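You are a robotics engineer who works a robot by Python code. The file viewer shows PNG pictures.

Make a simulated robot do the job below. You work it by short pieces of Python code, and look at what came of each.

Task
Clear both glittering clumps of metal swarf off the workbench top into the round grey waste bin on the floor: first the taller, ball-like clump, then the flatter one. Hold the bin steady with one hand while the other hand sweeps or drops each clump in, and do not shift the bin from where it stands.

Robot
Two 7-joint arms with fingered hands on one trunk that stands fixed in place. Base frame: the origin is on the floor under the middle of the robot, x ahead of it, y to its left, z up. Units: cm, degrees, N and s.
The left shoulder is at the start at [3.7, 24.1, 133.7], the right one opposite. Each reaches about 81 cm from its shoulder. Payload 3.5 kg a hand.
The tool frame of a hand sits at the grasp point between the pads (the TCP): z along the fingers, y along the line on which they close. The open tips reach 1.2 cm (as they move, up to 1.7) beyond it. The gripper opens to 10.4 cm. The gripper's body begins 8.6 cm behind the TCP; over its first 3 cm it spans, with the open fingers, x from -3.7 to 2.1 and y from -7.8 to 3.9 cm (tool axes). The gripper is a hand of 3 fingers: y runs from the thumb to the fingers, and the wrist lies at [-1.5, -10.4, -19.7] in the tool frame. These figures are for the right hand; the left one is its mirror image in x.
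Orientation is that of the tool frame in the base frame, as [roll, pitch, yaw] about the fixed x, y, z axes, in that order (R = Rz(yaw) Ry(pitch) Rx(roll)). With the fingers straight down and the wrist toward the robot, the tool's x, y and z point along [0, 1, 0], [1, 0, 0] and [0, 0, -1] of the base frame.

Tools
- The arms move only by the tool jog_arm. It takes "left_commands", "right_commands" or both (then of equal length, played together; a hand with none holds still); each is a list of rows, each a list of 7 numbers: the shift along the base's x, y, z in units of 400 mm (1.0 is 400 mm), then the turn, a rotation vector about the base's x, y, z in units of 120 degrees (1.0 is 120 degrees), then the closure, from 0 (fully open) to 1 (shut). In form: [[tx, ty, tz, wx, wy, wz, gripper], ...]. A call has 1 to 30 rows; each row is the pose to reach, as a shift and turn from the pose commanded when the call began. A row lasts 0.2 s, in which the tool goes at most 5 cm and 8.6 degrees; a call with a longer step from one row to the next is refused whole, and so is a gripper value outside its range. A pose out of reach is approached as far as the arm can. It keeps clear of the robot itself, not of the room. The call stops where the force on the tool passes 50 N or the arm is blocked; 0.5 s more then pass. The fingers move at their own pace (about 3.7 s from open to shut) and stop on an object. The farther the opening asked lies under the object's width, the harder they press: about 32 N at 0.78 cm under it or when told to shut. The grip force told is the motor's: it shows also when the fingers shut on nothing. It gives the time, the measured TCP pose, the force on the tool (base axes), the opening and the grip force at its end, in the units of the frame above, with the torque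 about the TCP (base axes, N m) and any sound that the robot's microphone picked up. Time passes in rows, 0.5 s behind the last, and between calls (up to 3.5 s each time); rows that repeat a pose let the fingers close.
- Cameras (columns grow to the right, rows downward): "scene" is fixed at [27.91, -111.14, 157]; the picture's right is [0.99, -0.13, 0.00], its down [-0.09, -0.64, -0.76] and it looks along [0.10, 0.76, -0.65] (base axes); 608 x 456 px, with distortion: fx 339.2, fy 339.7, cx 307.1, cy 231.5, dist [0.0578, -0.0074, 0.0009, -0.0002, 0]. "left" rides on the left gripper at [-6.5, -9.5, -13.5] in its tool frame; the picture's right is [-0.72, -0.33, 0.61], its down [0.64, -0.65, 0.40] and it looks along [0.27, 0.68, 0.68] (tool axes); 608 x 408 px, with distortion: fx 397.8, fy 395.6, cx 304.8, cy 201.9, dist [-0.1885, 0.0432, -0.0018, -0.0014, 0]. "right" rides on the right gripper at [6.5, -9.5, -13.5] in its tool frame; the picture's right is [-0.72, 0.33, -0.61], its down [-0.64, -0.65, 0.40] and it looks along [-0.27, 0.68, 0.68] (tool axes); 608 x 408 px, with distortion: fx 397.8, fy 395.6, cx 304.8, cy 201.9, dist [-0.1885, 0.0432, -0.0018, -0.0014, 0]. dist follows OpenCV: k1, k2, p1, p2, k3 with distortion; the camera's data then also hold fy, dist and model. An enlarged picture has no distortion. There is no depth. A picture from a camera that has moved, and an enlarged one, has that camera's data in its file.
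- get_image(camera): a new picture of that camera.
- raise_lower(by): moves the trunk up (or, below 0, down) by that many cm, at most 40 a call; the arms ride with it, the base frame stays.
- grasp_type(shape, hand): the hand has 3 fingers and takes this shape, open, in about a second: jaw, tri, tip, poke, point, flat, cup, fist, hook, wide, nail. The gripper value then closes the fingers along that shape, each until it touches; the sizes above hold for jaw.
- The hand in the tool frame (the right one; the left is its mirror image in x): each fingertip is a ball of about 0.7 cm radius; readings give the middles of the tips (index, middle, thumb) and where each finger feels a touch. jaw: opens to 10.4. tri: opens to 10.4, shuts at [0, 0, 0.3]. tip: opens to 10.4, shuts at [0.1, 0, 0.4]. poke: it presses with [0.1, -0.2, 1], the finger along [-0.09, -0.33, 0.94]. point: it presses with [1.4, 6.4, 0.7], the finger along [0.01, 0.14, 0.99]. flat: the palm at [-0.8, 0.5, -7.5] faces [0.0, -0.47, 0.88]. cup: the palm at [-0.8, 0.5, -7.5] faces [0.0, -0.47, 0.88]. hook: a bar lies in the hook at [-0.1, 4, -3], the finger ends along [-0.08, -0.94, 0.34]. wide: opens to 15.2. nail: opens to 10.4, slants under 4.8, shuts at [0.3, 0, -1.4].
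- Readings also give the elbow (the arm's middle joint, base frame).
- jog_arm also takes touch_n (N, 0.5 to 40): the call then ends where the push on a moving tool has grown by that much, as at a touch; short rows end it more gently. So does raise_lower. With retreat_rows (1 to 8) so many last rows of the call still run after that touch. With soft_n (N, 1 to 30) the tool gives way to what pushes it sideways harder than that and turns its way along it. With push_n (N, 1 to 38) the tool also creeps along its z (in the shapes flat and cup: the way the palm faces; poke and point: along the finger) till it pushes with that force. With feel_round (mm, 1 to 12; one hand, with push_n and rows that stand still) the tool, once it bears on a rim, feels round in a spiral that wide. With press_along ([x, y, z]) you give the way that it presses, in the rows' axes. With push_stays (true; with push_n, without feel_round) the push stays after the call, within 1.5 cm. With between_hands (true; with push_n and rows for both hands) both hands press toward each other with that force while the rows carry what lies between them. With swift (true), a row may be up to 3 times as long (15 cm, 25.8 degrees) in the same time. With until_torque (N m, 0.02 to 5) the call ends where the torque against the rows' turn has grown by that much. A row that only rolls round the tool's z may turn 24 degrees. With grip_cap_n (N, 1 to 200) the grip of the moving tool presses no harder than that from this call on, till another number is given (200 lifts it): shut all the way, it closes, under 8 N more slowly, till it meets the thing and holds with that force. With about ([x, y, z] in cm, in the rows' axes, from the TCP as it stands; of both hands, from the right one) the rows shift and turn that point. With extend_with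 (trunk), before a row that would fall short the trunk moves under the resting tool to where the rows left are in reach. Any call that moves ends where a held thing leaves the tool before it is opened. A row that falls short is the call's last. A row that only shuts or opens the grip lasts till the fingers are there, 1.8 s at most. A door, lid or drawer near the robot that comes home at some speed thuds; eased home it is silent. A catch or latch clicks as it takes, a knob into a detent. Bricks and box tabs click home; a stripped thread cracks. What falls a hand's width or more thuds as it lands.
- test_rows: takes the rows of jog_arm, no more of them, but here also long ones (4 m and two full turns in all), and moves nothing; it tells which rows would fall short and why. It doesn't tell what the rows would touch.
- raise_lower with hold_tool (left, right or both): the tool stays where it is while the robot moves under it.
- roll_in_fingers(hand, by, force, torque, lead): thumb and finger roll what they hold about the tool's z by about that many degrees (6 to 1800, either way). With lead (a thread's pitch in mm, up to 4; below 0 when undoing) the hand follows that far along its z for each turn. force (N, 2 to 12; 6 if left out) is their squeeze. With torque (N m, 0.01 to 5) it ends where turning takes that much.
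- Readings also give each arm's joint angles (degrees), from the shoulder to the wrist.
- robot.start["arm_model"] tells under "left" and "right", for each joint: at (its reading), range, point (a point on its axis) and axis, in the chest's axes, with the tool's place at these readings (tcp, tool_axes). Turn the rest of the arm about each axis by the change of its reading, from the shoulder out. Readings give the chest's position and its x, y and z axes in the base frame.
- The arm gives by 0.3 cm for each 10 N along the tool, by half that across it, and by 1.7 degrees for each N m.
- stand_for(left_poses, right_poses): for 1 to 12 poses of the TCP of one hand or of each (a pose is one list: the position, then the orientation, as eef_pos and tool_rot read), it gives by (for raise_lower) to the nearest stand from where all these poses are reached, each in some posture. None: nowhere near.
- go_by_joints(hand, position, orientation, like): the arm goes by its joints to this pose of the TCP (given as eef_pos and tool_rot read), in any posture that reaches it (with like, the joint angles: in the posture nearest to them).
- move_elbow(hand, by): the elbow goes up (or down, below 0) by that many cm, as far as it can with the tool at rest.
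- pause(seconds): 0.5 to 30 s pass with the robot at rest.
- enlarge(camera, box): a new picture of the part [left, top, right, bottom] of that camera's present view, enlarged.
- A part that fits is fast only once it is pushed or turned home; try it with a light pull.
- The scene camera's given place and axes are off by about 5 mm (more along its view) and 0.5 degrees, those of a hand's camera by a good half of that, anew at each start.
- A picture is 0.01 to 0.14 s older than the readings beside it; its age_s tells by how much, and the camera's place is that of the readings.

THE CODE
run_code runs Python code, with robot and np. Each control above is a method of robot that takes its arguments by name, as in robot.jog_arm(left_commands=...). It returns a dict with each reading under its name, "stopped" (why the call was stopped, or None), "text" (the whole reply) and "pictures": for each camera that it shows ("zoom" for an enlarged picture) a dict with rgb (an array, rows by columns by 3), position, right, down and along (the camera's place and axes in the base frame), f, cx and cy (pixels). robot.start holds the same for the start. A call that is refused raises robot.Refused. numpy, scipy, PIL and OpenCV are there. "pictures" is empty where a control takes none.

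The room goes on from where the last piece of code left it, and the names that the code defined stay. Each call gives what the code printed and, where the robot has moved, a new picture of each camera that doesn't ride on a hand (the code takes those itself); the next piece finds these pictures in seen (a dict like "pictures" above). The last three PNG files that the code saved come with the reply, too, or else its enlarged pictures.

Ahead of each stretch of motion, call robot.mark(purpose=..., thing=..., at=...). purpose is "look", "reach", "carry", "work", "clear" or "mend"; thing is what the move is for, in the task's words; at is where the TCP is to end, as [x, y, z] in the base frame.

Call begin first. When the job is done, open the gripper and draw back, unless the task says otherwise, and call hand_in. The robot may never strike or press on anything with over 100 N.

Request:
begin()

```text
The code runs in /workdir/runs/start0.
time_s: 0.0
left_eef_pos: [46.97, -5.59, 129.26]
left_tool_rot: [180.0, 0.1, 90.0]
left_ft_force: [0.1, 0.3, -0.2]
left_torque: [0.02, -0.03, -0.01]
left_width: 10.36
left_finger_force: 0.0
left_shape: jaw
left_fingertips: [[-0.6, 5.83, 0.28], [1.08, 5.87, 0.32], [-0.02, -5.92, 0.18]]
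left_joint angles: [91.0, -4.0, -57.8, 87.5, 44.8, -115.2, 69.2]
left_elbow: [33.77, 19.51, 134.31]
right_eef_pos: [35.23, -41.89, 117.24]
right_tool_rot: [179.9, 0.1, 90.0]
right_ft_force: [-0.6, 0.0, -0.3]
right_torque: [-0.02, 0.0, 0.0]
right_width: 10.38
right_finger_force: 0.1
right_shape: jaw
right_fingertips: [[0.51, 5.85, 0.28], [-1.09, 5.87, 0.44], [0.01, -5.93, 0.19]]
right_joint angles: [3.0, 146.0, -34.1, 132.5, 69.6, -2.3, 63.8]
right_elbow: [5.93, -42.49, 157.82]
trunk travel left (down, up): [-43.2, 32.2]
chest position: [1.73, 0.08, 133.78]
chest axes: [[0.9989, 0.0, -0.0464], [0.0, 1.0, 0.0], [0.0464, 0.0, 0.9989]]
at 0 s; pictures: scene
```

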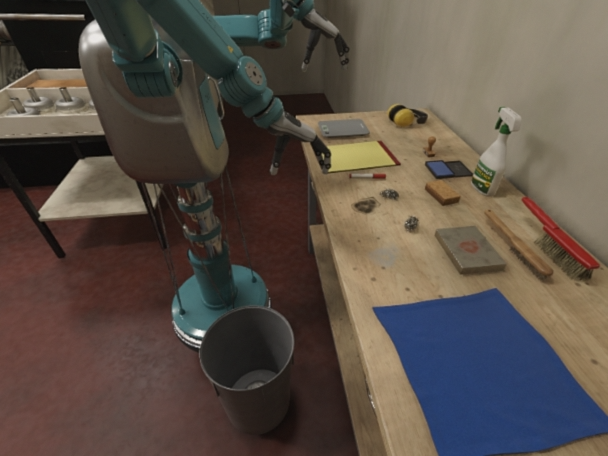

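```python
from PIL import Image
import pprint
print({k:v for k,v in robot.start.items() if k not in('pictures','text')})
r=robot.enlarge(camera="scene",box=[330,160,450,250]); z1=r['pictures']['zoom']; Image.fromarray(z1['rgb']).save('z1.png')
print({k:v for k,v in z1.items() if k!='rgb'}, z1['rgb'].shape)
l=robot.get_image(camera='left')['pictures']['left']; Image.fromarray(l['rgb']).save('l.png')
rr=robot.get_image(camera='right')['pictures']['right']; Image.fromarray(rr['rgb']).save('r.png')
print({k:v for k,v in l.items() if k!='rgb'})
print({k:v for k,v in rr.items() if k!='rgb'})
```

```text
{'stopped': None, 'time_s': 0.0, 'left_eef_pos': [46.97, -5.59, 129.26], 'left_tool_rot': [180.0, 0.1, 90.0], 'left_ft_force': [0.1, 0.3, -0.2], 'left_torque': [0.02, -0.03, -0.01], 'left_width': 10.36, 'left_finger_force': 0.0, 'left_shape': 'jaw', 'left_fingertips': [[-0.6, 5.83, 0.28], [1.08, 5.87, 0.32], [-0.02, -5.92, 0.18]], 'left_joint angles': [91.0, -4.0, -57.8, 87.5, 44.8, -115.2, 69.2], 'left_elbow': [33.77, 19.51, 134.31], 'right_eef_pos': [35.23, -41.89, 117.24], 'right_tool_rot': [179.9, 0.1, 90.0], 'right_ft_force': [-0.6, 0.0, -0.3], 'right_torque': [-0.02, 0.0, 0.0], 'right_width': 10.38, 'right_finger_force': 0.1, 'right_shape': 'jaw', 'right_fingertips': [[0.51, 5.85, 0.28], [-1.09, 5.87, 0.44], [0.01, -5.93, 0.19]], 'right_joint angles': [3.0, 146.0, -34.1, 132.5, 69.6, -2.3, 63.8], 'right_elbow': [5.93, -42.49, 157.82], 'trunk travel left (down, up)': [-43.2, 32.2], 'chest position': [1.73, 0.08, 133.78], 'chest axes': [[0.9989, 0.0, -0.0464], [0.0, 1.0, 0.0], [0.0464, 0.0, 0.9989]], 'arm_model': {'left': {'at': [90.97, -3.96, -57.78, 87.52, 44.76, -115.17, 69.22], 'range': [[-66.0, 170.0], [-23.0, 147.0], [-147.0, 147.0], [2.0, 144.0], [-164.0, 164.0], [-115.0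, 115.0], [-172.0, 172.0]], 'point': [[2.0, 17.35, 0.0], [2.0, 24.05, 0.0], [11.02, 23.43, 0.15], [31.89, 19.54, 2.04], [34.55, 11.91, 6.76], [34.09, -4.11, 16.84], [37.6, -4.11, 12.6]], 'axis': [[0.0, -1.0, 0.0], [-0.0169, 0.0, 0.9999], [-0.9975, 0.0691, -0.0168], [-0.0226, -0.5319, -0.8465], [0.0242, 0.8462, -0.5323], [-0.7198, -0.3548, -0.5967], [-0.6382, 0.0, 0.7699]], 'slides': [False, False, False, False, False, False, False], 'tcp': [45.43, -5.62, -2.38], 'tool_axes': [[0.0, 1.0, 0.0], [0.9989, 0.0, 0.0464], [0.0464, 0.0, -0.9989]]}, 'right': {'at': [2.98, 145.95, -34.06, 132.5, 69.62, -2.3, 63.78], 'range': [[-66.0, 170.0], [-23.0, 147.0], [-147.0, 147.0], [2.0, 144.0], [-164.0, 164.0], [-115.0, 115.0], [-172.0, 172.0]], 'point': [[2.0, -17.35, 0.0], [2.0, -24.05, 0.0], [1.61, -29.12, 7.49], [3.12, -42.27, 24.18], [10.47, -44.04, 18.65], [22.8, -43.35, 4.3], [26.3, -43.35, 0.07]], 'axis': [[0.0, -1.0, 0.0], [-0.9986, 0.0, -0.052], [-0.0431, -0.5599, 0.8274], [0.5352, 0.6864, 0.4923], [0.6511, 0.0361, -0.7581], [0.6908, -0.4419, 0.5723], [0.638, 0.0001, -0.7701]], 'slides': [False, False, False, False, False, False, False], 'tcp': [34.14, -41.84, -14.92], 'tool_axes': [[-0.0001, 1.0, 0.0001], [0.9989, 0.0001, 0.0461], [0.0461, 0.0001, -0.9989]]}}}
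{'position': array([  27.91, -111.14,  157.  ]), 'right': array([ 0.9909, -0.1346,  0.    ]), 'down': array([-0.087 , -0.6401, -0.7634]), 'along': array([ 0.1028,  0.7564, -0.646 ]), 'f': 1719.3, 'cx': -112.5, 'cy': 360.9, 'age_s': 0.019} (454, 608, 3)
{'position': array([ 37.42, -12.1 , 142.74]), 'right': array([-0.3249, -0.7195, -0.6139]), 'down': array([-0.6535,  0.64  , -0.4042]), 'along': array([ 0.6836,  0.2698, -0.6781]), 'f': 397.8, 'cx': 304.8, 'cy': 201.9, 'fy': 395.6, 'dist': array([-0.1885,  0.0432, -0.0018, -0.0014,  0.    ]), 'model': 'radial', 'age_s': 0.026}
{'position': array([ 25.61, -35.31, 130.86]), 'right': array([ 0.3264, -0.7199,  0.6126]), 'down': array([-0.6526, -0.6405, -0.4048]), 'along': array([ 0.6838, -0.2677, -0.6789]), 'f': 397.8, 'cx': 304.8, 'cy': 201.9, 'fy': 395.6, 'dist': array([-0.1885,  0.0432, -0.0018, -0.0014,  0.    ]), 'model': 'radial', 'age_s': 0.025}
at 0 s; pictures: z1.png, l.png, r.png
```

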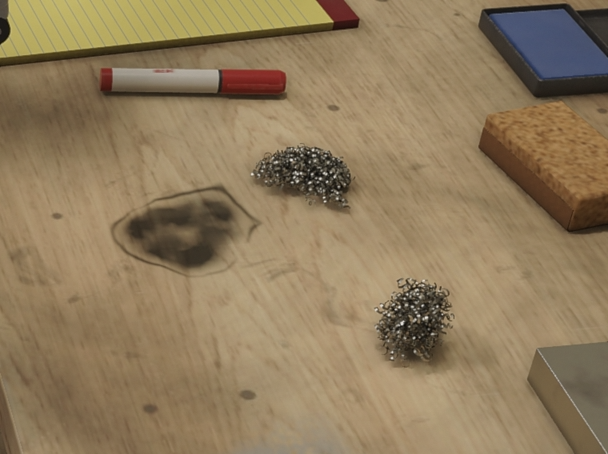

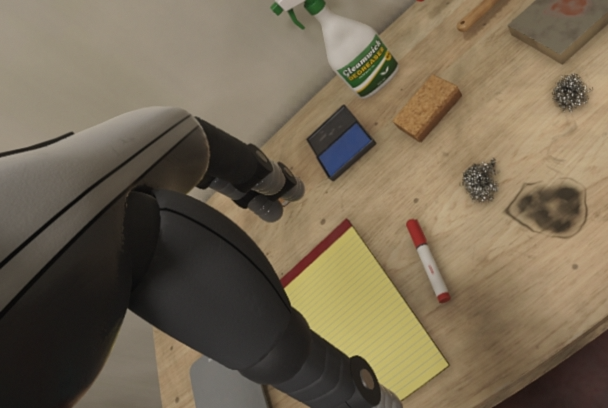

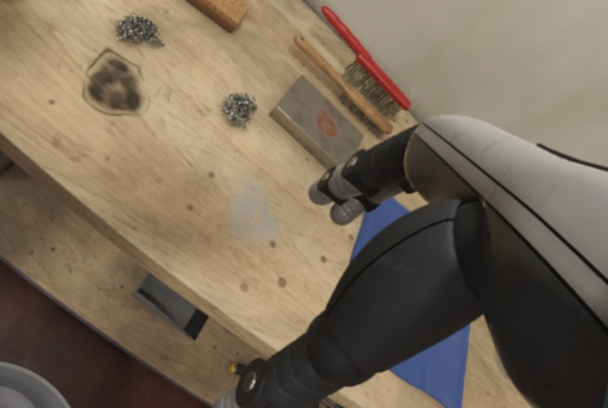

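```python
import cv2
from scipy.spatial.transform import Rotation as Rot
sc=robot.get_image(camera='scene')['pictures']['scene']
print({k:v for k,v in sc.items() if k!='rgb'})
def ray(p,u,v):
    K=np.array([[p['f'],0,p['cx']],[0,p.get('fy',p['f']),p['cy']],[0,0,1.]])
    d=np.array(p.get('dist',np.zeros(5)),float)
    x,y=cv2.undistortPointsIter(np.array([[[u,v]]],float),K,d,None,None,(3,100,1e-9))[0,0]
    w=np.array(p['right'])*x+np.array(p['down'])*y+np.array(p['along'])
    return np.array(p['position'],float),w/np.linalg.norm(w)
def proj(p,P):
    P=np.atleast_2d(np.array(P,float))-np.array(p['position'])
    c=np.stack([P@np.array(p['right']),P@np.array(p['down']),P@np.array(p['along'])],1)
    K=np.array([[p['f'],0,p['cx']],[0,p.get('fy',p['f']),p['cy']],[0,0,1.]])
    d=np.array(p.get('dist',np.zeros(5)),float)
    return cv2.projectPoints(c,np.zeros(3),np.zeros(3),K,d)[0][:,0]
def tri(*rays):
    A=np.zeros((3,3));b=np.zeros(3)
    for o,d in rays:
        M=np.eye(3)-np.outer(d,d);A+=M;b+=M@o
    P=np.linalg.solve(A,b)
    return P,[round(float(np.linalg.norm(np.cross(P-o,d))),2) for o,d in rays]
def onz(p,u,v,z):
    o,d=ray(p,u,v);return o+d*(z-o[2])/d[2]
np.set_printoptions(precision=2,suppress=True)
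print('ball',tri(ray(z1,414,319),ray(l,570,92),ray(rr,239,108)))
print('flat',tri(ray(z1,304,173),ray(l,480,181),ray(rr,137,29)))
print('stain',tri(ray(z1,183,228),ray(l,549,208),ray(rr,113,83)))
zb=robot.enlarge(camera="scene",box=[160,290,340,445])['pictures']['zoom']; Image.fromarray(zb['rgb']).save('zb.png')
zl=robot.enlarge(camera="left",box=[440,60,608,250])['pictures']['zoom']; Image.fromarray(zl['rgb']).save('zl.png')
zr=robot.enlarge(camera="right",box=[70,0,290,150])['pictures']['zoom']; Image.fromarray(zr['rgb']).save('zr.png')
print(zb['rgb'].shape,zl['rgb'].shape,zr['rgb'].shape)
```

```text
{'position': array([  27.91, -111.14,  157.  ]), 'right': array([ 0.9909, -0.1346,  0.    ]), 'down': array([-0.087 , -0.6401, -0.7634]), 'along': array([ 0.1028,  0.7564, -0.646 ]), 'f': 339.2, 'cx': 307.1, 'cy': 231.5, 'fy': 339.7, 'dist': array([ 0.0578, -0.0074,  0.0009, -0.0002,  0.    ]), 'model': 'radial', 'age_s': 0.019}
ball (array([ 70.04, -35.26,  92.  ]), [0.24, 0.38, 0.39])
flat (array([ 69.38, -17.13,  90.68]), [0.31, 0.38, 0.55])
stain (array([ 59.71, -21.38,  89.97]), [0.33, 0.4, 0.52])
(454, 608, 3) (410, 608, 3) (410, 608, 3)
at 0 s; pictures: zb.png, zl.png, zr.png
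```

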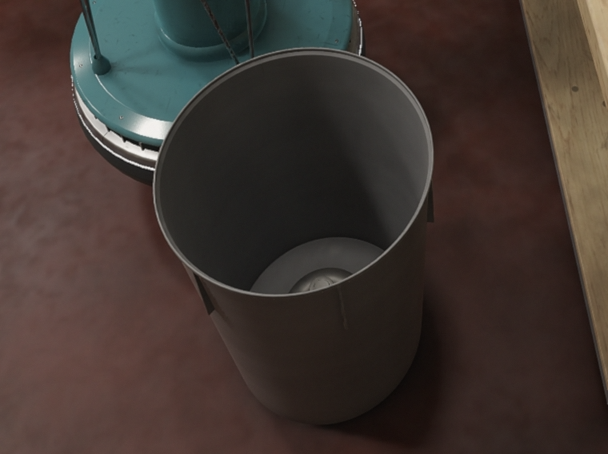

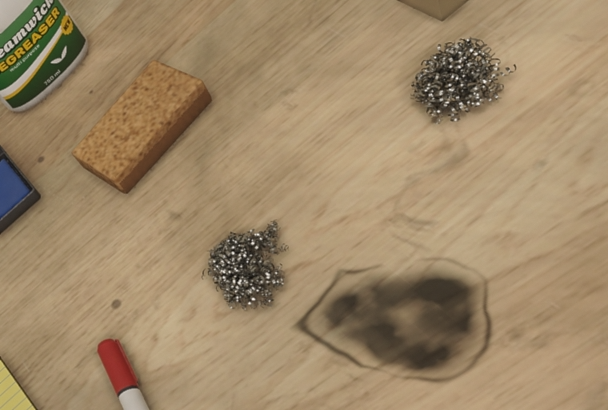

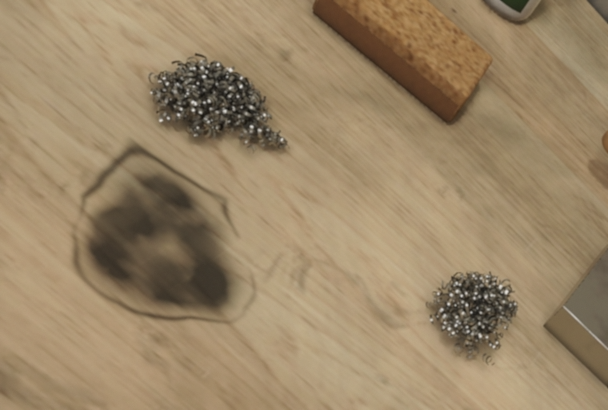

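```python
zr2=robot.enlarge(camera="right",box=[0,330,116,408])['pictures']['zoom']; Image.fromarray(zr2['rgb']).save('zr2.png')
zb2=robot.enlarge(camera="scene",box=[185,300,313,396])['pictures']['zoom']; Image.fromarray(zb2['rgb']).save('zb2.png')
zb3=robot.enlarge(camera="scene",box=[190,350,318,446])['pictures']['zoom']; Image.fromarray(np.clip(zb3['rgb'].astype(float)*2.5,0,255).astype(np.uint8)).save('zb3.png')
```

```text
at 0 s; pictures: zr2.png, zb2.png, zb3.png
```

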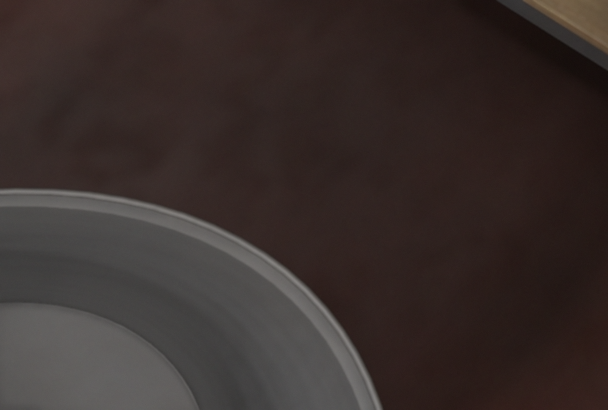

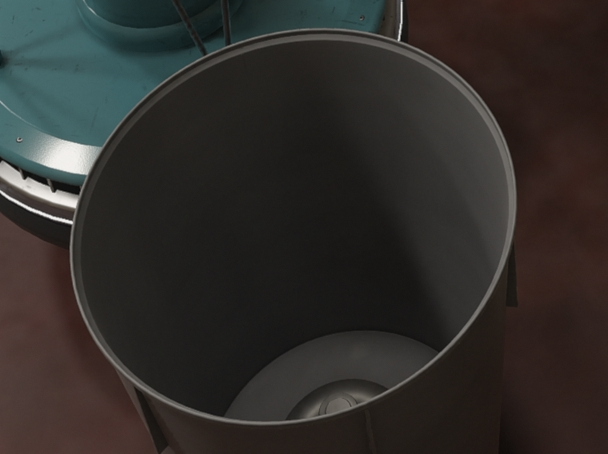

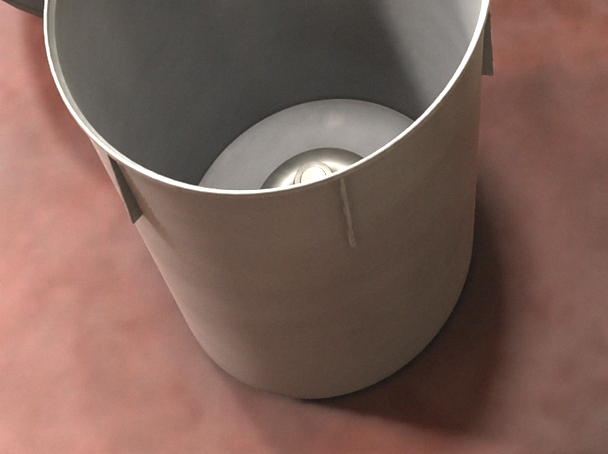

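```python
from scipy.optimize import least_squares
from scipy.ndimage import map_coordinates, gaussian_filter
sp=[(320,29),(250,39),(180,70),(120,126),(82,190),(70,255),(84,323),(130,380),(200,417),(270,424),(350,409),(420,374),(480,305),(510,245),(517,190),(500,122),(455,71),(390,39)]
rp=[(10,188),(100,192),(170,208),(240,238),(300,281),(345,335),(380,400)]
def res(x):
    out=[]
    for p,pts in((zb2,sp),(zr2,rp)):
        for u,v in pts:
            P=onz(p,u,v,x[2]);out.append(np.hypot(P[0]-x[0],P[1]-x[1])-x[3])
    return out
f=least_squares(res,[20,-50,50,15]);print(f.x,np.round(f.fun,2))
bp=[(215,362),(260,389),(310,399),(370,386),(420,354),(455,308)]
P=np.array([onz(zb3,u,v,0) for u,v in bp]);print(P)
g=least_squares(lambda x:np.hypot(P[:,0]-x[0],P[:,1]-x[1])-x[2],[20,-50,12]);print(g.x,g.fun)
zb4=robot.enlarge(camera="scene",box=[215,350,295,410])['pictures']['zoom']; Image.fromarray(np.clip(zb4['rgb'].astype(float)*1.8,0,255).astype(np.uint8)).save('zb4.png')
Image.fromarray(sc['rgb']).resize((1216,912),Image.LANCZOS).save('sc.png')
for uv in [(297,115),(330,235),(350,320),(390,455),(430,108),(607,270)]:
    print(uv,onz(sc,*uv,89.8))
```

```text
[ 15.37 -38.48  43.22  17.12] [-0.05 -0.01  0.06 -0.16 -0.03  0.03  0.11  0.02  0.06 -0.04 -0.03  0.1
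 -0.21  0.06  0.2   0.35  0.16 -0.04 -0.08 -0.06 -0.1  -0.12 -0.11 -0.11
  0.02]
[[  5.59 -49.27   0.  ]
 [  9.58 -52.05   0.  ]
 [ 13.94 -53.46   0.  ]
 [ 19.22 -53.11   0.  ]
 [ 23.79 -51.07   0.  ]
 [ 27.24 -47.58   0.  ]]
[ 15.75 -39.45  14.09] [ 0.03 -0.07  0.03 -0.    0.03 -0.02]
(297, 115) [45.88 59.37 89.8 ]
(330, 235) [ 45.26 -35.01  89.8 ]
(350, 320) [ 44.23 -65.46  89.8 ]
(390, 455) [ 44.67 -92.53  89.8 ]
(430, 108) [116.12  58.31  89.8 ]
(607, 270) [114.32 -58.37  89.8 ]
at 0 s; pictures: zb4.png, sc.png
```

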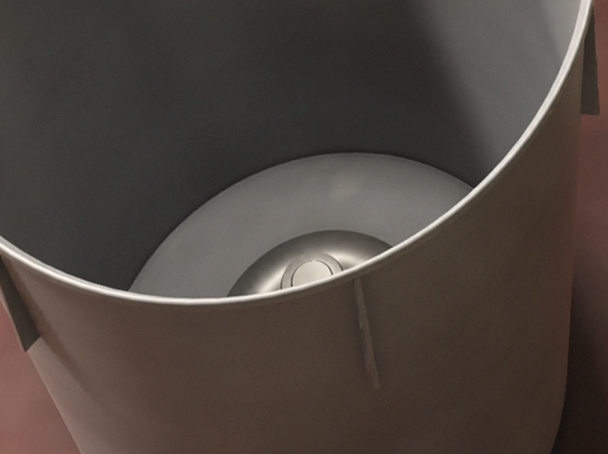

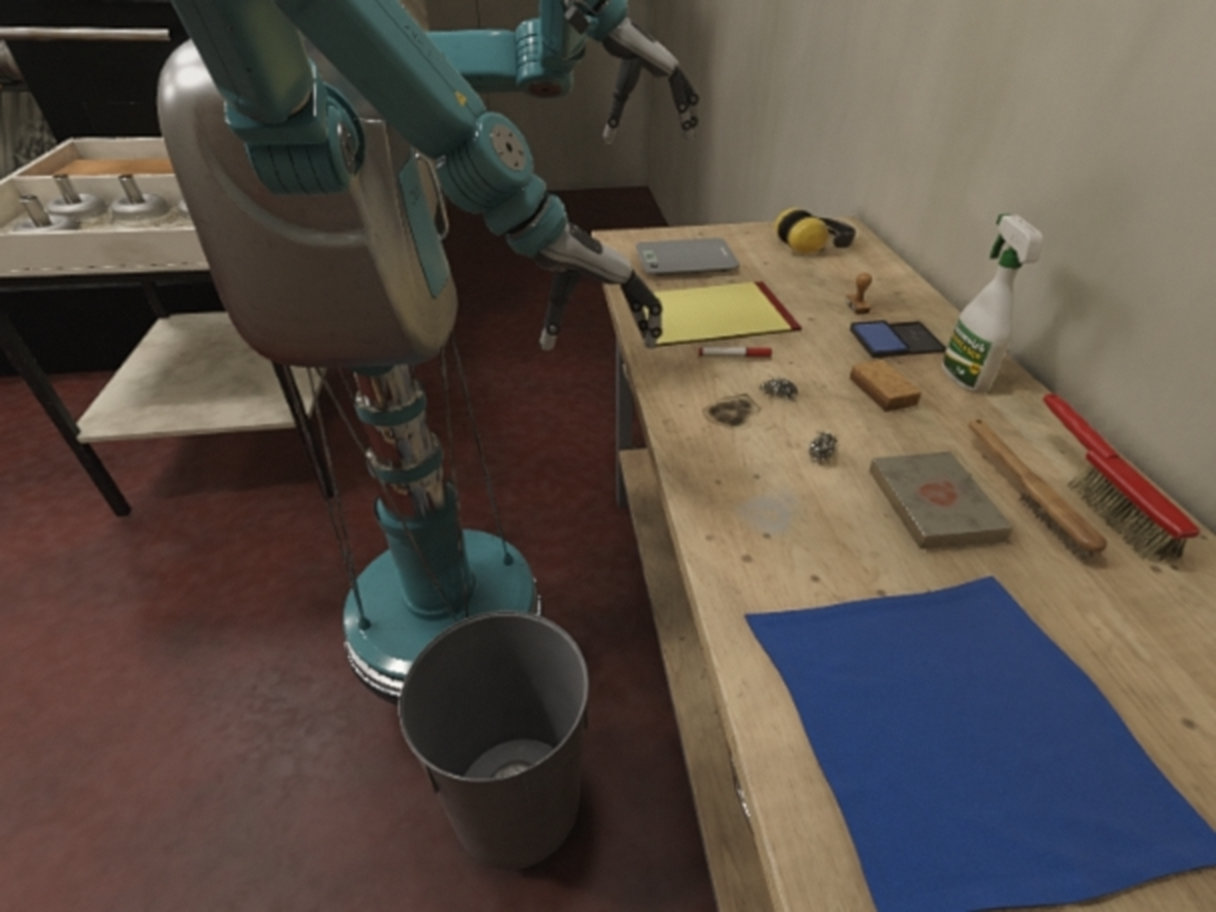

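```python
C=np.array([15.5,-38.9]);RZ=43.5;RR=17.0
def eul(R): return list(Rot.from_matrix(R).as_euler('xyz',degrees=True))
def mat(e): return Rot.from_euler('xyz',e,degrees=True).as_matrix()
def down(yawy,tx=0,ty=0):
    # fingers down, tool y toward azimuth yawy; then turn about tool x and tool y
    a=np.radians(yawy);y=np.array([np.cos(a),np.sin(a),0]);z=np.array([0,0,-1.]);x=np.cross(y,z)
    return np.stack([x,y,z],1)@Rot.from_euler('y',ty,degrees=True).as_matrix()@Rot.from_euler('x',tx,degrees=True).as_matrix()
def pose(p,R): return [float(v) for v in list(p)+eul(R)]
def rim(th,dz=-2,dr=0): 
    a=np.radians(th);return np.array([C[0]+(RR+dr)*np.cos(a),C[1]+(RR+dr)*np.sin(a),RZ+dz])
def sf(**k):
    try:
        r=robot.stand_for(**k);return r['text']
    except robot.Refused as e: return 'REF '+str(e)
for th in (30,45,60,75,90):
    print('L rim',th,sf(left_poses=[pose(rim(th),down(th+180))]))
print('L ball',sf(left_poses=[pose([70,-35.3,91.5],down(-45))]))
print('L flat',sf(left_poses=[pose([69.4,-17.1,91],down(-35))]))
print('R ball',sf(right_poses=[pose([70,-35.3,91.5],down(0))]))
print('R flat',sf(right_poses=[pose([69.4,-17.1,91],down(0))]))
```

```text
L rim 30 by: None
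L rim 45 by: None
L rim 60 by: -40.0
L rim 75 by: -40.0
L rim 90 by: None
L ball by: None
L flat by: None
R ball by: -40.0
R flat by: -40.0
at 0 s; pictures: scene
```

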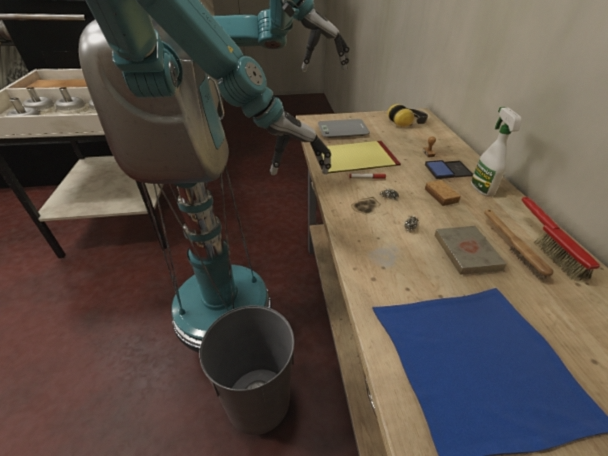

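```python
AM=robot.start['arm_model']
def fk(h,q,cp,cA):
    m=AM[h];R=np.eye(3);t=np.zeros(3);pts=[]
    for i in range(7):
        p=np.array(m['point'][i]);a=np.array(m['axis'][i]);a=a/np.linalg.norm(a)
        pts.append(R@p+t)
        Ri=Rot.from_rotvec(a*np.radians(q[i]-m['at'][i])).as_matrix()
        t=R@(p-Ri@p)+t;R=R@Ri
    T=R@np.array(m['tcp'])+t;TR=R@np.array(m['tool_axes']).T
    A=np.array(cA).T;cp=np.array(cp)
    return A@T+cp,A@TR,np.array(pts)@A.T+cp
s=robot.start
for h in('left','right'):
    print(fk(h,s[h+'_joint angles'],s['chest position'],s['chest axes']))
for tx in (0,-10,-20,-30):
    print(tx, down(0,tx)[:,2],'ball',sf(right_poses=[pose([70,-35.3,91.5],down(0,tx))]),'flat',sf(right_poses=[pose([69.4,-17.1,91],down(0,tx))]))
for x in (60,64,68,70,72,74,76,80):
    print(x,sf(right_poses=[pose([x,-35.3,91.5],down(0))]),sf(right_poses=[pose([x,-35.3,99],down(0))]))
for th in (40,50,60,70,80):
    print(th,[sf(left_poses=[pose(rim(th,dz),down(th+180))]) for dz in (-6,-4,-2,0,4,8,14)])
```

```text
(array([ 46.97,  -5.56, 129.3 ]), array([[ 0.,  1., -0.],
       [ 1., -0.,  0.],
       [ 0., -0., -1.]]), array([[  3.73,  17.43, 133.69],
       [  3.73,  24.13, 133.69],
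       [ 12.74,  23.5 , 133.42],
       [ 33.68,  19.6 , 134.35],
       [ 36.55,  11.97, 138.94],
       [ 36.55,  -4.06, 149.03],
       [ 39.85,  -4.06, 144.63]]))
(array([ 35.13, -41.79, 117.31]), array([[ 0.,  1., -0.],
       [ 1., -0., -0.],
       [-0., -0., -1.]]), array([[  3.73, -17.27, 133.69],
       [  3.73, -23.97, 133.69],
       [  3.68, -29.03, 141.19],
       [  5.96, -42.17, 157.8 ],
       [ 13.04, -43.95, 151.94],
       [ 24.69, -43.28, 137.03],
       [ 27.99, -43.29, 132.65]]))
0 [ 0.  0. -1.] ball by: -40.0 flat by: -40.0
-10 [ 0.17  0.   -0.98] ball by: -30.0 flat by: -30.0
-20 [ 0.34  0.   -0.94] ball by: -20.0 flat by: -20.0
-30 [ 0.5   0.   -0.87] ball by: -20.0 flat by: -20.0
60 by: -20.0 by: -10.0
64 by: -20.0 by: -20.0
68 by: -40.0 by: -30.0
70 by: -40.0 by: -30.0
72 by: -40.0 by: -30.0
74 by: -40.0 by: -30.0
76 by: -40.0 by: None
80 by: None by: None
40 ['by: None', 'by: None', 'by: None', 'by: None', 'by: None', 'by: None', 'by: None']
50 ['by: None', 'by: None', 'by: None', 'by: None', 'by: None', 'by: None', 'by: None']
60 ['by: None', 'by: -40.0', 'by: -40.0', 'by: -40.0', 'by: -40.0', 'by: -40.0', 'by: -40.0']
70 ['by: -40.0', 'by: -40.0', 'by: -40.0', 'by: -40.0', 'by: -40.0', 'by: -40.0', 'by: -30.0']
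80 ['by: None', 'by: None', 'by: None', 'by: -40.0', 'by: -40.0', 'by: -30.0', 'by: -30.0']
at 0 s; pictures: scene
```

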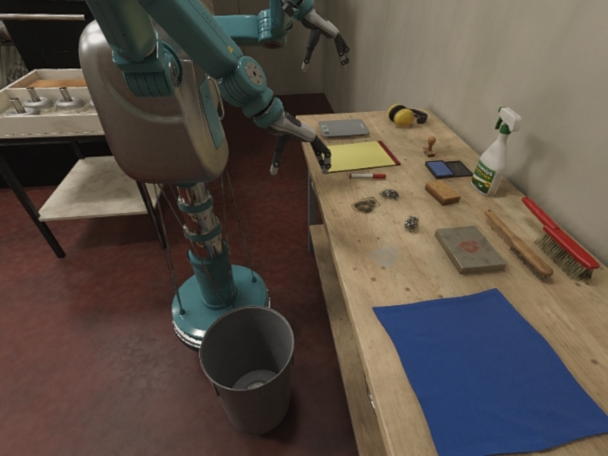

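```python
import time
Lfix=[pose(rim(70,-4),down(250))]
def ok40(rp):
    r=robot.stand_for(left_poses=Lfix,right_poses=[rp]);return r.get('by') is not None
def toolR_for_axis(d):
    # tool rot with hand axis (0,.602,.799) along d, tool x horizontal
    d=d/np.linalg.norm(d);x=np.cross([0,0,1.],d);x/=np.linalg.norm(x);n=np.cross(d,x)
    y=.602*d+.799*n;z=.799*d-.602*n
    return np.stack([x,y,z],1)
WR=np.array([-1.5,-10.4,-19.7])
t0=time.time();B=[]
for d in ([1,0,0],[1,0,1],[1,0,-1],[0.2,-1,0],[1,-1,0],[0.1,-1,-1],[0.1,-1,1],[-.6,-.6,-1],[.3,-.3,-1],[-1,-1,-.3]):
    d=np.array(d,float);d/=np.linalg.norm(d);R=toolR_for_axis(d);lo,hi=42,75
    o=np.array([13,-24,93.])
    if not ok40(pose(o+lo*d-R@WR,R)): print('no',d);continue
    for i in range(7):
        m=(lo+hi)/2
        if ok40(pose(o+m*d-R@WR,R)):lo=m
        else:hi=m
    B.append(o+lo*d);print(d,lo,time.time()-t0)
B=np.array(B)
g=least_squares(lambda x:np.linalg.norm(B-x[:3],axis=1)-x[3],[13,-24,93,58]);print(g.x,g.fun)
```

```text
[1. 0. 0.] 59.53125 0.913278341293335
[0.71 0.   0.71] 58.2421875 1.8744614124298096
[ 0.71  0.   -0.71] 58.2421875 2.818704128265381
[ 0.2  -0.98  0.  ] 55.921875 3.7217941284179688
[ 0.71 -0.71  0.  ] 58.2421875 4.639303684234619
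[ 0.07 -0.71 -0.71] 55.40625 5.520876169204712
[ 0.07 -0.71  0.71] 55.40625 6.40624475479126
[-0.46 -0.46 -0.76] 53.34375 7.28046178817749
[ 0.28 -0.28 -0.92] 56.4375 8.193342924118042
[-0.69 -0.69 -0.21] 52.3125 9.08049488067627
[ 17.19 -23.9   92.97  55.37] [-0.03  0.02 -0.04 -0.02  0.06 -0.06 -0.01  0.04  0.05 -0.02]
at 0 s; pictures: scene
```

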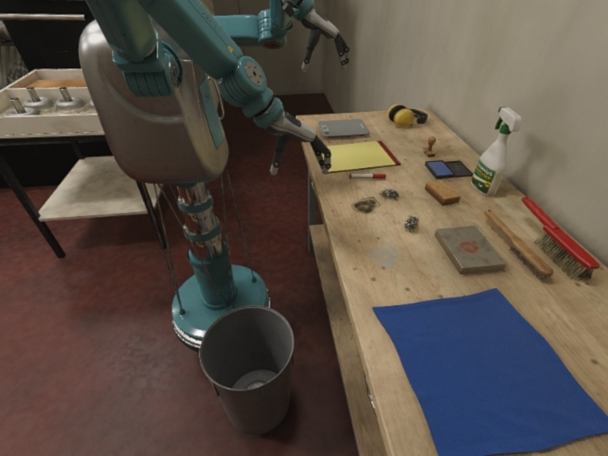

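```python
def byof(rp): return robot.stand_for(right_poses=[rp]).get('by')
for lev in (0,-10,-20,-30):
    B=[]
    for d in ([1,0,-.7],[1,-.2,-1.5],[0.1,-1,-1],[-.6,-.6,-1],[.3,-.3,-1],[1,-1,-1],[-1,-.4,-1]):
        d=np.array(d,float);d/=np.linalg.norm(d);R=toolR_for_axis(d);lo,hi=42,75
        o=np.array([8,-24,133.+lev])
        for i in range(7):
            m=(lo+hi)/2;b=byof(pose(o+m*d-R@WR,R))
            if b is not None and b>=lev:lo=m
            else:hi=m
        B.append(o+lo*d)
    B=np.array(B)
    g=least_squares(lambda x:np.linalg.norm(B-x[:3],axis=1)-55.37,[8,-24,133+lev]);print(lev,g.x,g.fun)
for uv in [(228,160),(220,178),(140,182),(115,160),(80,40),(192,62)]:
    o,d=ray(sc,*uv);print(uv,o+d*(-14-o[1])/d[1])
ze=robot.enlarge(camera="scene",box=[60,0,380,240])['pictures']['zoom']; Image.fromarray(ze['rgb']).save('ze.png')
zr3=robot.enlarge(camera="right",box=[0,110,420,408])['pictures']['zoom']; Image.fromarray(zr3['rgb']).save('zr3.png')
zs=robot.enlarge(camera="scene",box=[200,200,540,456])['pictures']['zoom']; Image.fromarray(zs['rgb']).save('zs.png')
```

```text
0 [  2.2  -22.25 143.37] [-1.36  0.67  0.29  0.1   1.43 -0.62 -1.09]
-10 [  4.56 -22.04 133.28] [-1.39  0.68  0.27  0.1   1.47 -0.6  -1.12]
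-20 [  8.1  -22.15 123.27] [-1.45  0.73  0.39  0.03  1.55 -0.72 -1.21]
-30 [ 12.58 -21.98 113.06] [-1.44  0.67  0.26  0.    1.58 -0.58 -1.17]
(228, 160) [ 16.44 -14.   105.77]
(220, 178) [ 13.01 -14.    99.63]
(140, 182) [-10.98 -14.   100.01]
(115, 160) [-15.41 -14.   107.79]
(80, 40) [-12.   -14.   138.22]
(192, 62) [ 11.83 -14.   133.32]
at 0 s; pictures: scene, ze.png, zr3.png, zs.png
```

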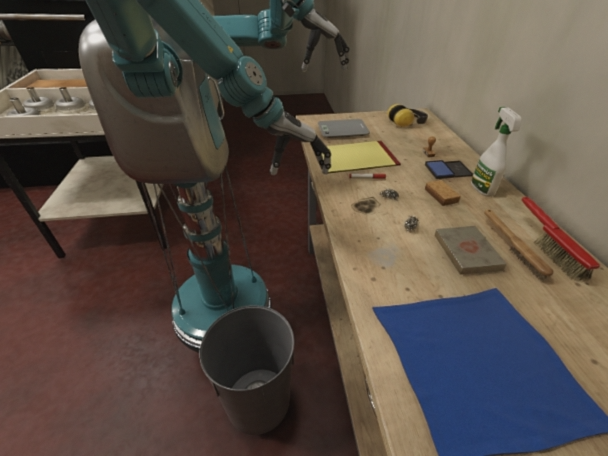

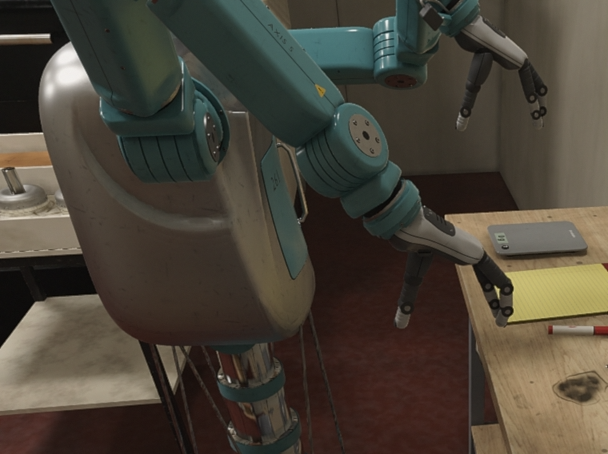

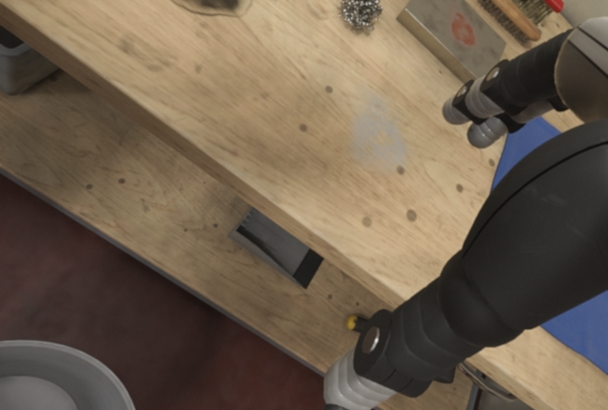

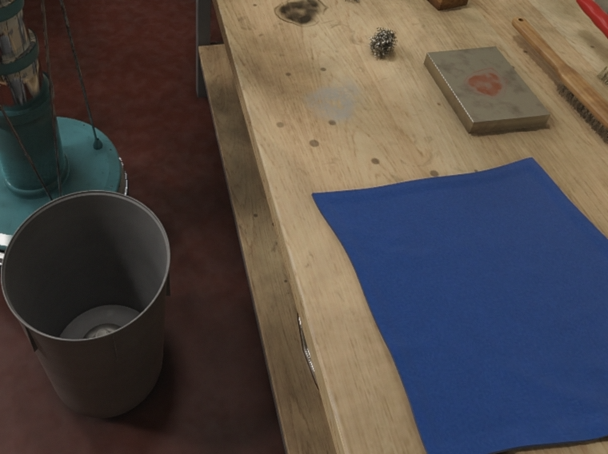

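```python
for lev in (0,-10,-20,-30):
    B=[]
    for d in ([1,0,-.7],[1,-.2,-1.5],[0.1,-1,-1],[-.6,-.6,-1],[.3,-.3,-1],[1,-1,-1],[-1,-.4,-1]):
        d=np.array(d,float);d/=np.linalg.norm(d);R=toolR_for_axis(d);lo,hi=35,67
        o=np.array([8,-24,133.+lev])
        for i in range(8):
            m=(lo+hi)/2;b=byof(pose(o+m*d-R@WR,R))
            if b is not None and b>=lev:lo=m
            else:hi=m
        B.append(o+lo*d)
    B=np.array(B)
    g=least_squares(lambda x:np.linalg.norm(B-x[:3],axis=1)-x[3],[8,-24,133+lev,50]);print(lev,g.x,g.fun)
for uv in [(20,8),(120,83),(220,158),(320,236),(400,298)]:
    print(uv,onz(zr3,*uv,89.8))
for uv in [(500,394),(600,318)]:
    print(uv,onz(l,*uv,89.8))
# bench plane from knots
for a,b in [((329,89),(333,122)),((303,127),(314,143)),((400,169),(375,161)),((459,187),(435,173))]:
    print(tri(ray(zr3,*a),ray(zs,*b)))
print(tri(ray(zl,297,325),ray(zr,133,144),ray(z1,222,186)))
```

```text
0 [  3.64 -24.01 133.79  47.19] [-0.   -0.03 -0.01 -0.03  0.03  0.02  0.02]
-10 [  5.7  -23.96 123.54  47.09] [-0.01  0.03  0.04 -0.03 -0.03 -0.02  0.02]
-20 [  8.75 -24.02 113.49  47.14] [ 0.04 -0.01  0.02  0.07 -0.02 -0.04 -0.05]
-30 [ 12.71 -24.05 103.09  47.01] [ 0.02  0.01  0.05 -0.   -0.02 -0.04 -0.01]
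(20, 8) [ 45.39 -15.66  89.8 ]
(120, 83) [ 45.27 -24.45  89.8 ]
(220, 158) [ 45.14 -34.42  89.8 ]
(320, 236) [ 44.74 -45.98  89.8 ]
(400, 298) [ 44.42 -56.43  89.8 ]
(500, 394) [44.   -2.52 89.8 ]
(600, 318) [ 44.64 -17.19  89.8 ]
(array([ 64.01, -39.33,  80.13]), [2.55, 2.55])
(array([ 60.76, -39.94,  75.04]), [1.96, 1.96])
(array([ 63.74, -52.73,  82.09]), [0.75, 0.75])
(array([ 67.2 , -60.5 ,  86.28]), [2.73, 2.73])
(array([ 63.64, -16.84,  89.83]), [0.44, 0.48, 0.36])
at 0 s; pictures: scene
```

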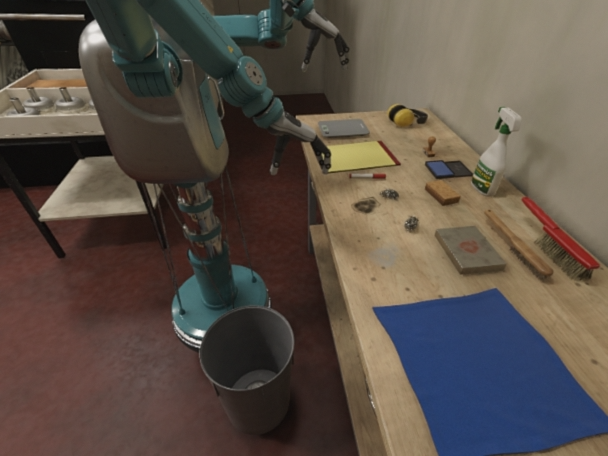

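```python
def zoom_at(cam,p,P,half):
    u,v=proj(p,P)[0];H,W=p['rgb'].shape[:2];hw=half;hh=half*H/W
    u=np.clip(u,hw,W-hw);v=np.clip(v,hh,H-hh)
    return robot.enlarge(camera=cam,box=[int(u-hw),int(v-hh),int(u+hw),int(v+hh)])['pictures']['zoom']
def ortho(p,c,z,half=6,n=400,grid=True):
    # up = +x, left = +y
    xs=c[0]+np.linspace(half,-half,n);ys=c[1]+np.linspace(half,-half,n)
    X,Y=np.meshgrid(xs,ys,indexing='ij');uv=proj(p,np.stack([X.ravel(),Y.ravel(),np.full(X.size,z)],1)).reshape(n,n,2).astype(np.float32)
    im=cv2.remap(p['rgb'],uv[...,0],uv[...,1],cv2.INTER_CUBIC).copy()
    if grid:
        for i in range(-int(half),int(half)+1):
            for j in range(-int(half),int(half)+1):
                cv2.circle(im,(int((half+i)/(2*half)*(n-1)),int((half+j)/(2*half)*(n-1))),3 if i==j==0 else 1,(255,0,0),-1)
    return im
ball=np.array([70.0,-35.3,92.0]);flat=np.array([69.4,-17.1,90.8])
Z={}
rowsim=[]
for nm,P in(('ball',ball),('flat',flat)):
    ims=[]
    for cam,p in(('scene',sc),('left',l),('right',rr)):
        Z[nm,cam]=zoom_at(cam,p,P,52);ims.append(ortho(Z[nm,cam],P,P[2]))
    rowsim.append(np.hstack(ims))
Image.fromarray(np.vstack(rowsim)).save('o.png')
Image.fromarray(np.hstack([Z['ball','scene']['rgb'],Z['flat','scene']['rgb']])).save('o2.png')
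```

```text
at 0 s; pictures: o.png, o2.png
```

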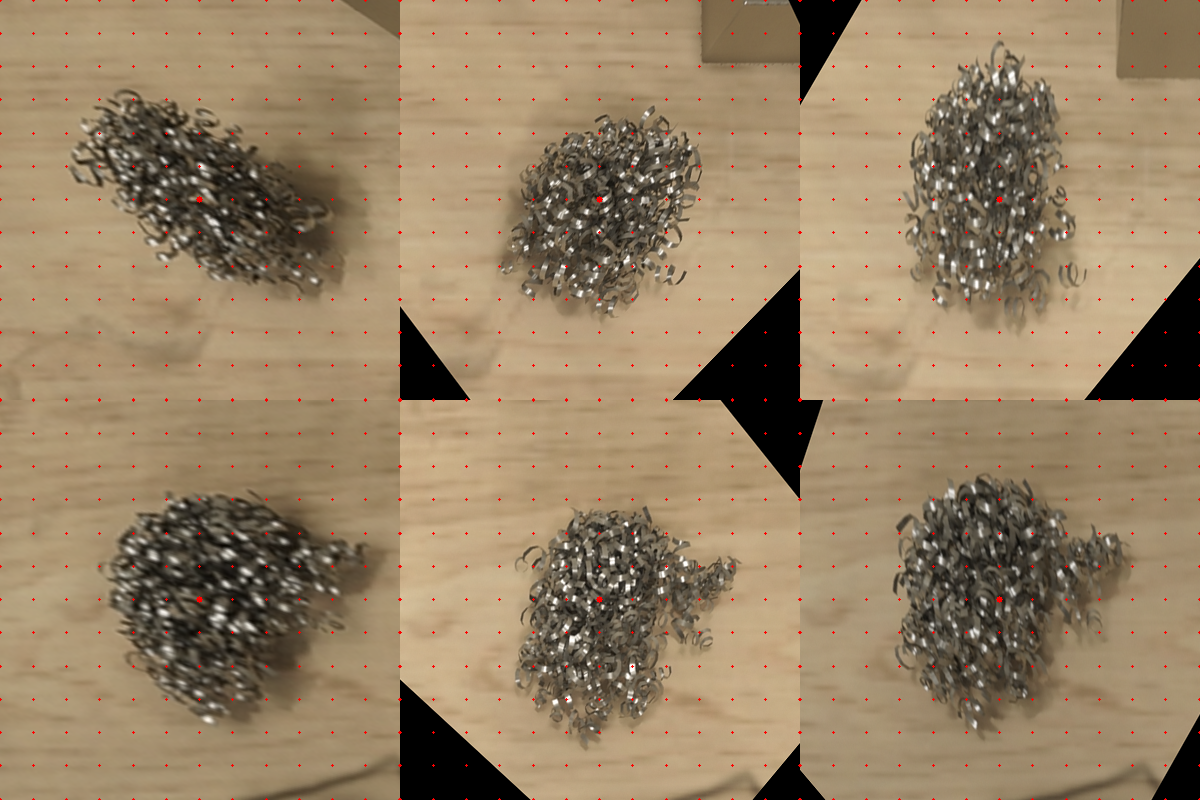

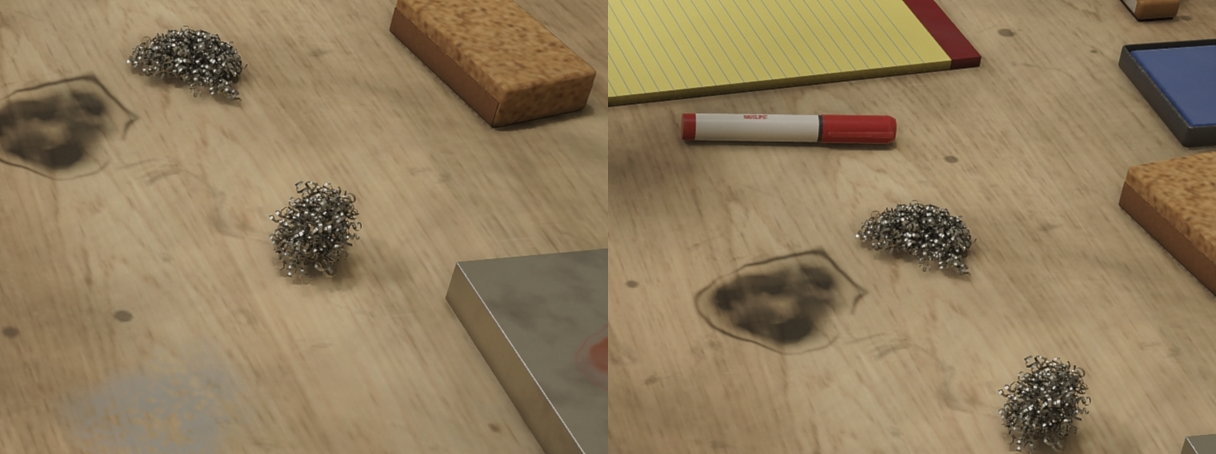

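```python
from scipy.spatial.transform import Slerp
from scipy.interpolate import PchipInterpolator, CubicSpline
S=dict(robot.start)
def cur(h): return np.array(S[h+'_eef_pos'],float),mat(S[h+'_tool_rot'])
def path(p0,R0,wps,vmax=4.0,wmax=7.0,n=None,blend=6.0):
    # wps: [(p,R)...]; polyline with rounded corners, eased in time
    Ps=[np.array(p0,float)]+[np.array(w[0],float) for w in wps];Rs=[R0]+[w[1] for w in wps]
    seg=[max(np.linalg.norm(Ps[i+1]-Ps[i])/vmax,np.degrees(Rot.from_matrix(Rs[i+1]@Rs[i].T).magnitude())/wmax,1e-3) for i in range(len(wps))]
    t=np.r_[0,np.cumsum(seg)];sl=Slerp(t,Rot.from_matrix(np.array(Rs)));Ps=np.array(Ps)
    lin=lambda u:np.array([np.interp(u,t,Ps[:,k]) for k in range(3)])
    def P(u):
        for i in range(1,len(t)-1):
            b=min(blend/vmax,seg[i-1]*.5,seg[i]*.5)
            if abs(u-t[i])<b:
                a=(u-t[i]+b)/(2*b);return (1-a)**2*lin(t[i]-b)+2*a*(1-a)*Ps[i]+a*a*lin(t[i]+b)
        return lin(u)
    if n is None:n=int(np.ceil(t[-1]))+3
    w=np.minimum(1,np.minimum(np.arange(n)+.7,np.arange(n)[::-1]+.7)/3.);us=np.clip(np.cumsum(w)/w.sum()*t[-1],0,t[-1])
    return [(P(u),sl(u).as_matrix()) for u in us]
def torows(p0,R0,pp,g):
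    g=np.broadcast_to(g,len(pp))
    return [[float(v) for v in list((p-p0)/40)+list(np.degrees(Rot.from_matrix(R@R0.T).as_rotvec())/120)+[gi]] for (p,R),gi in zip(pp,g)]
def rows(h,wps,g,**k):
    p0,R0=cur(h);return torows(p0,R0,path(p0,R0,wps,**k),g)
def upd(r,show=True):
    S.update({k:v for k,v in r.items() if k!='pictures'})
    if show:print(r['text'])
    return r
def chest(by):
    x=np.interp(by,[-43.2,-40,-30,-20,-10,0],[18.7,17.2,12.7,8.75,5.7,3.7]);p=np.radians(np.interp(by,[-43.2,-40,-30,-20,-10,0],[27,24.4,16.8,10.5,5.7,2.66]))
    return np.array([x-2*np.cos(p),0.08,133.78+by]),np.array([[np.cos(p),0,-np.sin(p)],[0,1,0],[np.sin(p),0,np.cos(p)]])
def ik(h,q,p,R,ch,it=40,kmid=0.0):
    q=np.array(q,float);rg=np.array(AM[h]['range'])
    for _ in range(it):
        T,TR,_p=fk(h,q,*ch);e=np.r_[p-T,20*Rot.from_matrix(R@TR.T).as_rotvec()]
        if np.linalg.norm(e)<0.02:break
        J=np.zeros((6,7))
        for i in range(7):
            q2=q.copy();q2[i]+=.1;T2,TR2,_p=fk(h,q2,*ch);J[:,i]=np.r_[T2-T,20*Rot.from_matrix(TR2@TR.T).as_rotvec()]/.1
        fr=np.ones(7)
        for k in range(3):
            Jf=J*fr;dq=Jf.T@np.linalg.solve(Jf@Jf.T+1e-4*np.eye(6),e)
            bad=((q+dq<rg[:,0])&(q<=rg[:,0]+.01))|((q+dq>rg[:,1])&(q>=rg[:,1]-.01))
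            if not bad.any():break
            fr[bad]=0
        q=np.clip(q+dq*min(1,6/np.abs(dq).max()),rg[:,0],rg[:,1])
    return q,np.linalg.norm(e)
def sim(h,q,pp,ch,every=3):
    for i,(p,R) in enumerate(pp):
        c=ch[i] if isinstance(ch,list) else ch
        q,e=ik(h,q,p,R,c);pts=fk(h,q,*c)[2]
        if i%every==0 or i==len(pp)-1:print(i,p.round(0),'q',q.round(0),'err %.1f'%e,'elb',pts[3].round(0),'wr',pts[5].round(0))
    return q
TH=65
RL=down(TH+180,-4);pL=rim(TH,0);print(pL,RL[:,2])
p0,R0=cur('left');ppL=path(p0,R0,[(np.r_[pL[:2]+[1,0],90],RL)]);qL=sim('left',S['left_joint angles'],ppL,chest(0))
bys=np.linspace(0,-40,9)
qL=sim('left',qL,[(np.r_[pL[:2]+[1,0],90+b],RL) for b in bys],[chest(b) for b in bys],1)
qL=sim('left',qL,[(np.r_[pL[:2],z],RL) for z in (47,44,41)],chest(-40),1)
p0,R0=cur('right');RB=down(0,-8);hb=np.array([66,-35.3,102]);ppR=path(p0,R0,[(hb,RB)],n=len(ppL));qR=sim('right',S['right_joint angles'],ppR,chest(0))
qR=sim('right',qR,[(hb,RB) for b in bys],[chest(b) for b in bys],1)
print(robot.test_rows(left_commands=torows(*cur('left'),ppL,0),right_commands=torows(*cur('right'),ppR,0))['text'])
print('block',onz(Z['ball','scene'],456,262,92.3),onz(Z['ball','scene'],445,298,89.8))
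```

```text
[ 22.68 -23.49  43.5 ] [-0.03 -0.06 -1.  ]
0 [ 47.  -6. 129.] q [  90.   -4.  -58.   89.   45. -114.   69.] err 0.0 elb [ 34.  20. 134.] wr [ 36.  -4. 148.]
3 [ 43.  -8. 123.] q [  82.   -1.  -62.  100.   45. -106.   63.] err 0.0 elb [ 34.  21. 129.] wr [ 34.  -3. 143.]
6 [ 39. -11. 116.] q [ 73.   2. -68. 106.  44. -92.  53.] err 0.0 elb [ 33.  22. 125.] wr [ 32.  -3. 136.]
9 [ 35. -15. 110.] q [ 66.   3. -75. 106.  44. -77.  38.] err 0.0 elb [ 31.  23. 121.] wr [ 31.  -4. 129.]
12 [ 31. -18. 103.] q [ 62.   1. -83.  99.  49. -62.  18.] err 0.0 elb [ 30.  22. 118.] wr [ 31.  -6. 122.]
15 [ 27. -21.  96.] q [ 58.  -5. -90.  85.  62. -50.  -9.] err 0.0 elb [ 28.  18. 117.] wr [ 30.  -9. 115.]
18 [ 24. -23.  91.] q [ 53. -14. -94.  67.  77. -47. -40.] err 0.0 elb [ 26.  14. 115.] wr [ 30. -13. 109.]
19 [ 24. -23.  90.] q [ 52. -15. -94.  65.  79. -47. -43.] err 0.0 elb [ 25.  13. 115.] wr [ 30. -13. 109.]
0 [ 24. -23.  90.] q [ 52. -15. -94.  65.  79. -47. -43.] err 0.0 elb [ 25.  13. 115.] wr [ 30. -13. 109.]
1 [ 24. -23.  85.] q [ 53. -15. -95.  67.  77. -47. -40.] err 0.0 elb [ 26.  14. 110.] wr [ 30. -13. 104.]
2 [ 24. -23.  80.] q [ 54. -15. -95.  69.  74. -47. -38.] err 0.0 elb [ 27.  14. 105.] wr [ 30. -13.  99.]
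3 [ 24. -23.  75.] q [ 56. -14. -96.  72.  71. -47. -34.] err 0.0 elb [28. 14. 99.] wr [ 30. -13.  94.]
4 [ 24. -23.  70.] q [ 57. -14. -97.  75.  68. -47. -30.] err 0.0 elb [29. 14. 94.] wr [ 30. -13.  89.]
5 [ 24. -23.  65.] q [ 59. -14. -97.  78.  64. -48. -26.] err 0.0 elb [31. 14. 88.] wr [ 30. -13.  84.]
6 [ 24. -23.  60.] q [ 60. -14. -98.  81.  59. -49. -22.] err 0.0 elb [32. 14. 82.] wr [ 30. -13.  79.]
7 [ 24. -23.  55.] q [ 62. -14. -98.  83.  54. -50. -18.] err 0.0 elb [33. 14. 76.] wr [ 30. -13.  74.]
8 [ 24. -23.  50.] q [ 63. -14. -99.  86.  50. -52. -15.] err 0.0 elb [35. 14. 70.] wr [ 30. -13.  69.]
0 [ 23. -23.  47.] q [  60.  -14. -102.   81.   49.  -48.  -17.] err 0.0 elb [33. 14. 69.] wr [ 29. -13.  66.]
1 [ 23. -23.  44.] q [  58.  -15. -103.   75.   50.  -43.  -21.] err 0.0 elb [32. 14. 69.] wr [ 29. -13.  63.]
2 [ 23. -23.  41.] q [  56.  -16. -105.   68.   53.  -39.  -27.] err 0.0 elb [31. 13. 68.] wr [ 29. -13.  60.]
0 [ 36. -42. 117.] q [  3. 144. -33. 132.  69.  -4.  64.] err 0.0 elb [  6. -43. 157.] wr [ 25. -43. 137.]
3 [ 40. -41. 115.] q [ -3. 132. -21. 126.  64. -16.  66.] err 0.0 elb [  8. -47. 153.] wr [ 29. -42. 134.]
6 [ 45. -40. 112.] q [-20. 125.  -4. 118.  59. -22.  70.] err 0.0 elb [ 13. -49. 148.] wr [ 34. -41. 131.]
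9 [ 51. -39. 110.] q [-39. 126.  12. 108.  55. -22.  75.] err 0.0 elb [ 18. -48. 146.] wr [ 39. -40. 129.]
12 [ 56. -37. 107.] q [-54. 132.  21.  95.  53. -18.  79.] err 0.0 elb [ 23. -46. 143.] wr [ 44. -39. 126.]
15 [ 61. -36. 104.] q [-65. 141.  25.  80.  57. -13.  80.] err 0.0 elb [ 27. -42. 140.] wr [ 49. -38. 123.]
18 [ 66. -35. 102.] q [-66. 147.  20.  76.  32.  -9. 111.] err 3.3 elb [ 29. -40. 141.] wr [ 50. -37. 122.]
19 [ 66. -35. 102.] q [-66. 147.  20.  76.  30.  -9. 113.] err 3.7 elb [ 29. -40. 141.] wr [ 50. -37. 122.]
0 [ 66. -35. 102.] q [-66. 147.  20.  76.  30.  -9. 113.] err 3.7 elb [ 29. -40. 141.] wr [ 50. -37. 122.]
1 [ 66. -35. 102.] q [-64. 147.  25.  71.  86. -11.  55.] err 0.0 elb [ 30. -39. 136.] wr [ 53. -37. 120.]
2 [ 66. -35. 102.] q [-55. 144.  26.  77.  91. -16.  48.] err 0.0 elb [ 29. -41. 134.] wr [ 53. -37. 120.]
3 [ 66. -35. 102.] q [-44. 141.  27.  82.  95. -22.  43.] err 0.0 elb [ 28. -42. 131.] wr [ 53. -37. 120.]
4 [ 66. -35. 102.] q [-34. 138.  28.  86.  99. -29.  38.] err 0.0 elb [ 27. -43. 128.] wr [ 53. -37. 120.]
5 [ 66. -35. 102.] q [-23. 135.  30.  88. 102. -36.  35.] err 0.0 elb [ 26. -44. 125.] wr [ 53. -37. 120.]
6 [ 66. -35. 102.] q [-14. 134.  32.  89. 105. -44.  31.] err 0.0 elb [ 26. -45. 121.] wr [ 53. -37. 120.]
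7 [ 66. -35. 102.] q [ -4. 133.  35.  88. 109. -52.  28.] err 0.0 elb [ 26. -45. 117.] wr [ 53. -37. 120.]
8 [ 66. -35. 102.] q [  4. 133.  38.  85. 112. -60.  25.] err 0.0 elb [ 27. -45. 113.] wr [ 53. -37. 120.]
every row is in reach
left fingertips at the last pose, as now bent (base frame): [[20.7, -28.5, 90.1], [22.2, -29.3, 90.0], [26.1, -18.2, 89.4]]
right fingertips at the last pose, as now bent (base frame): [[71.6, -34.6, 102.5], [71.7, -36.3, 102.5], [60.0, -35.3, 101.0]]
block [ 76.14 -39.36  92.3 ] [ 76.22 -39.28  89.8 ]
at 0 s; pictures: scene
```

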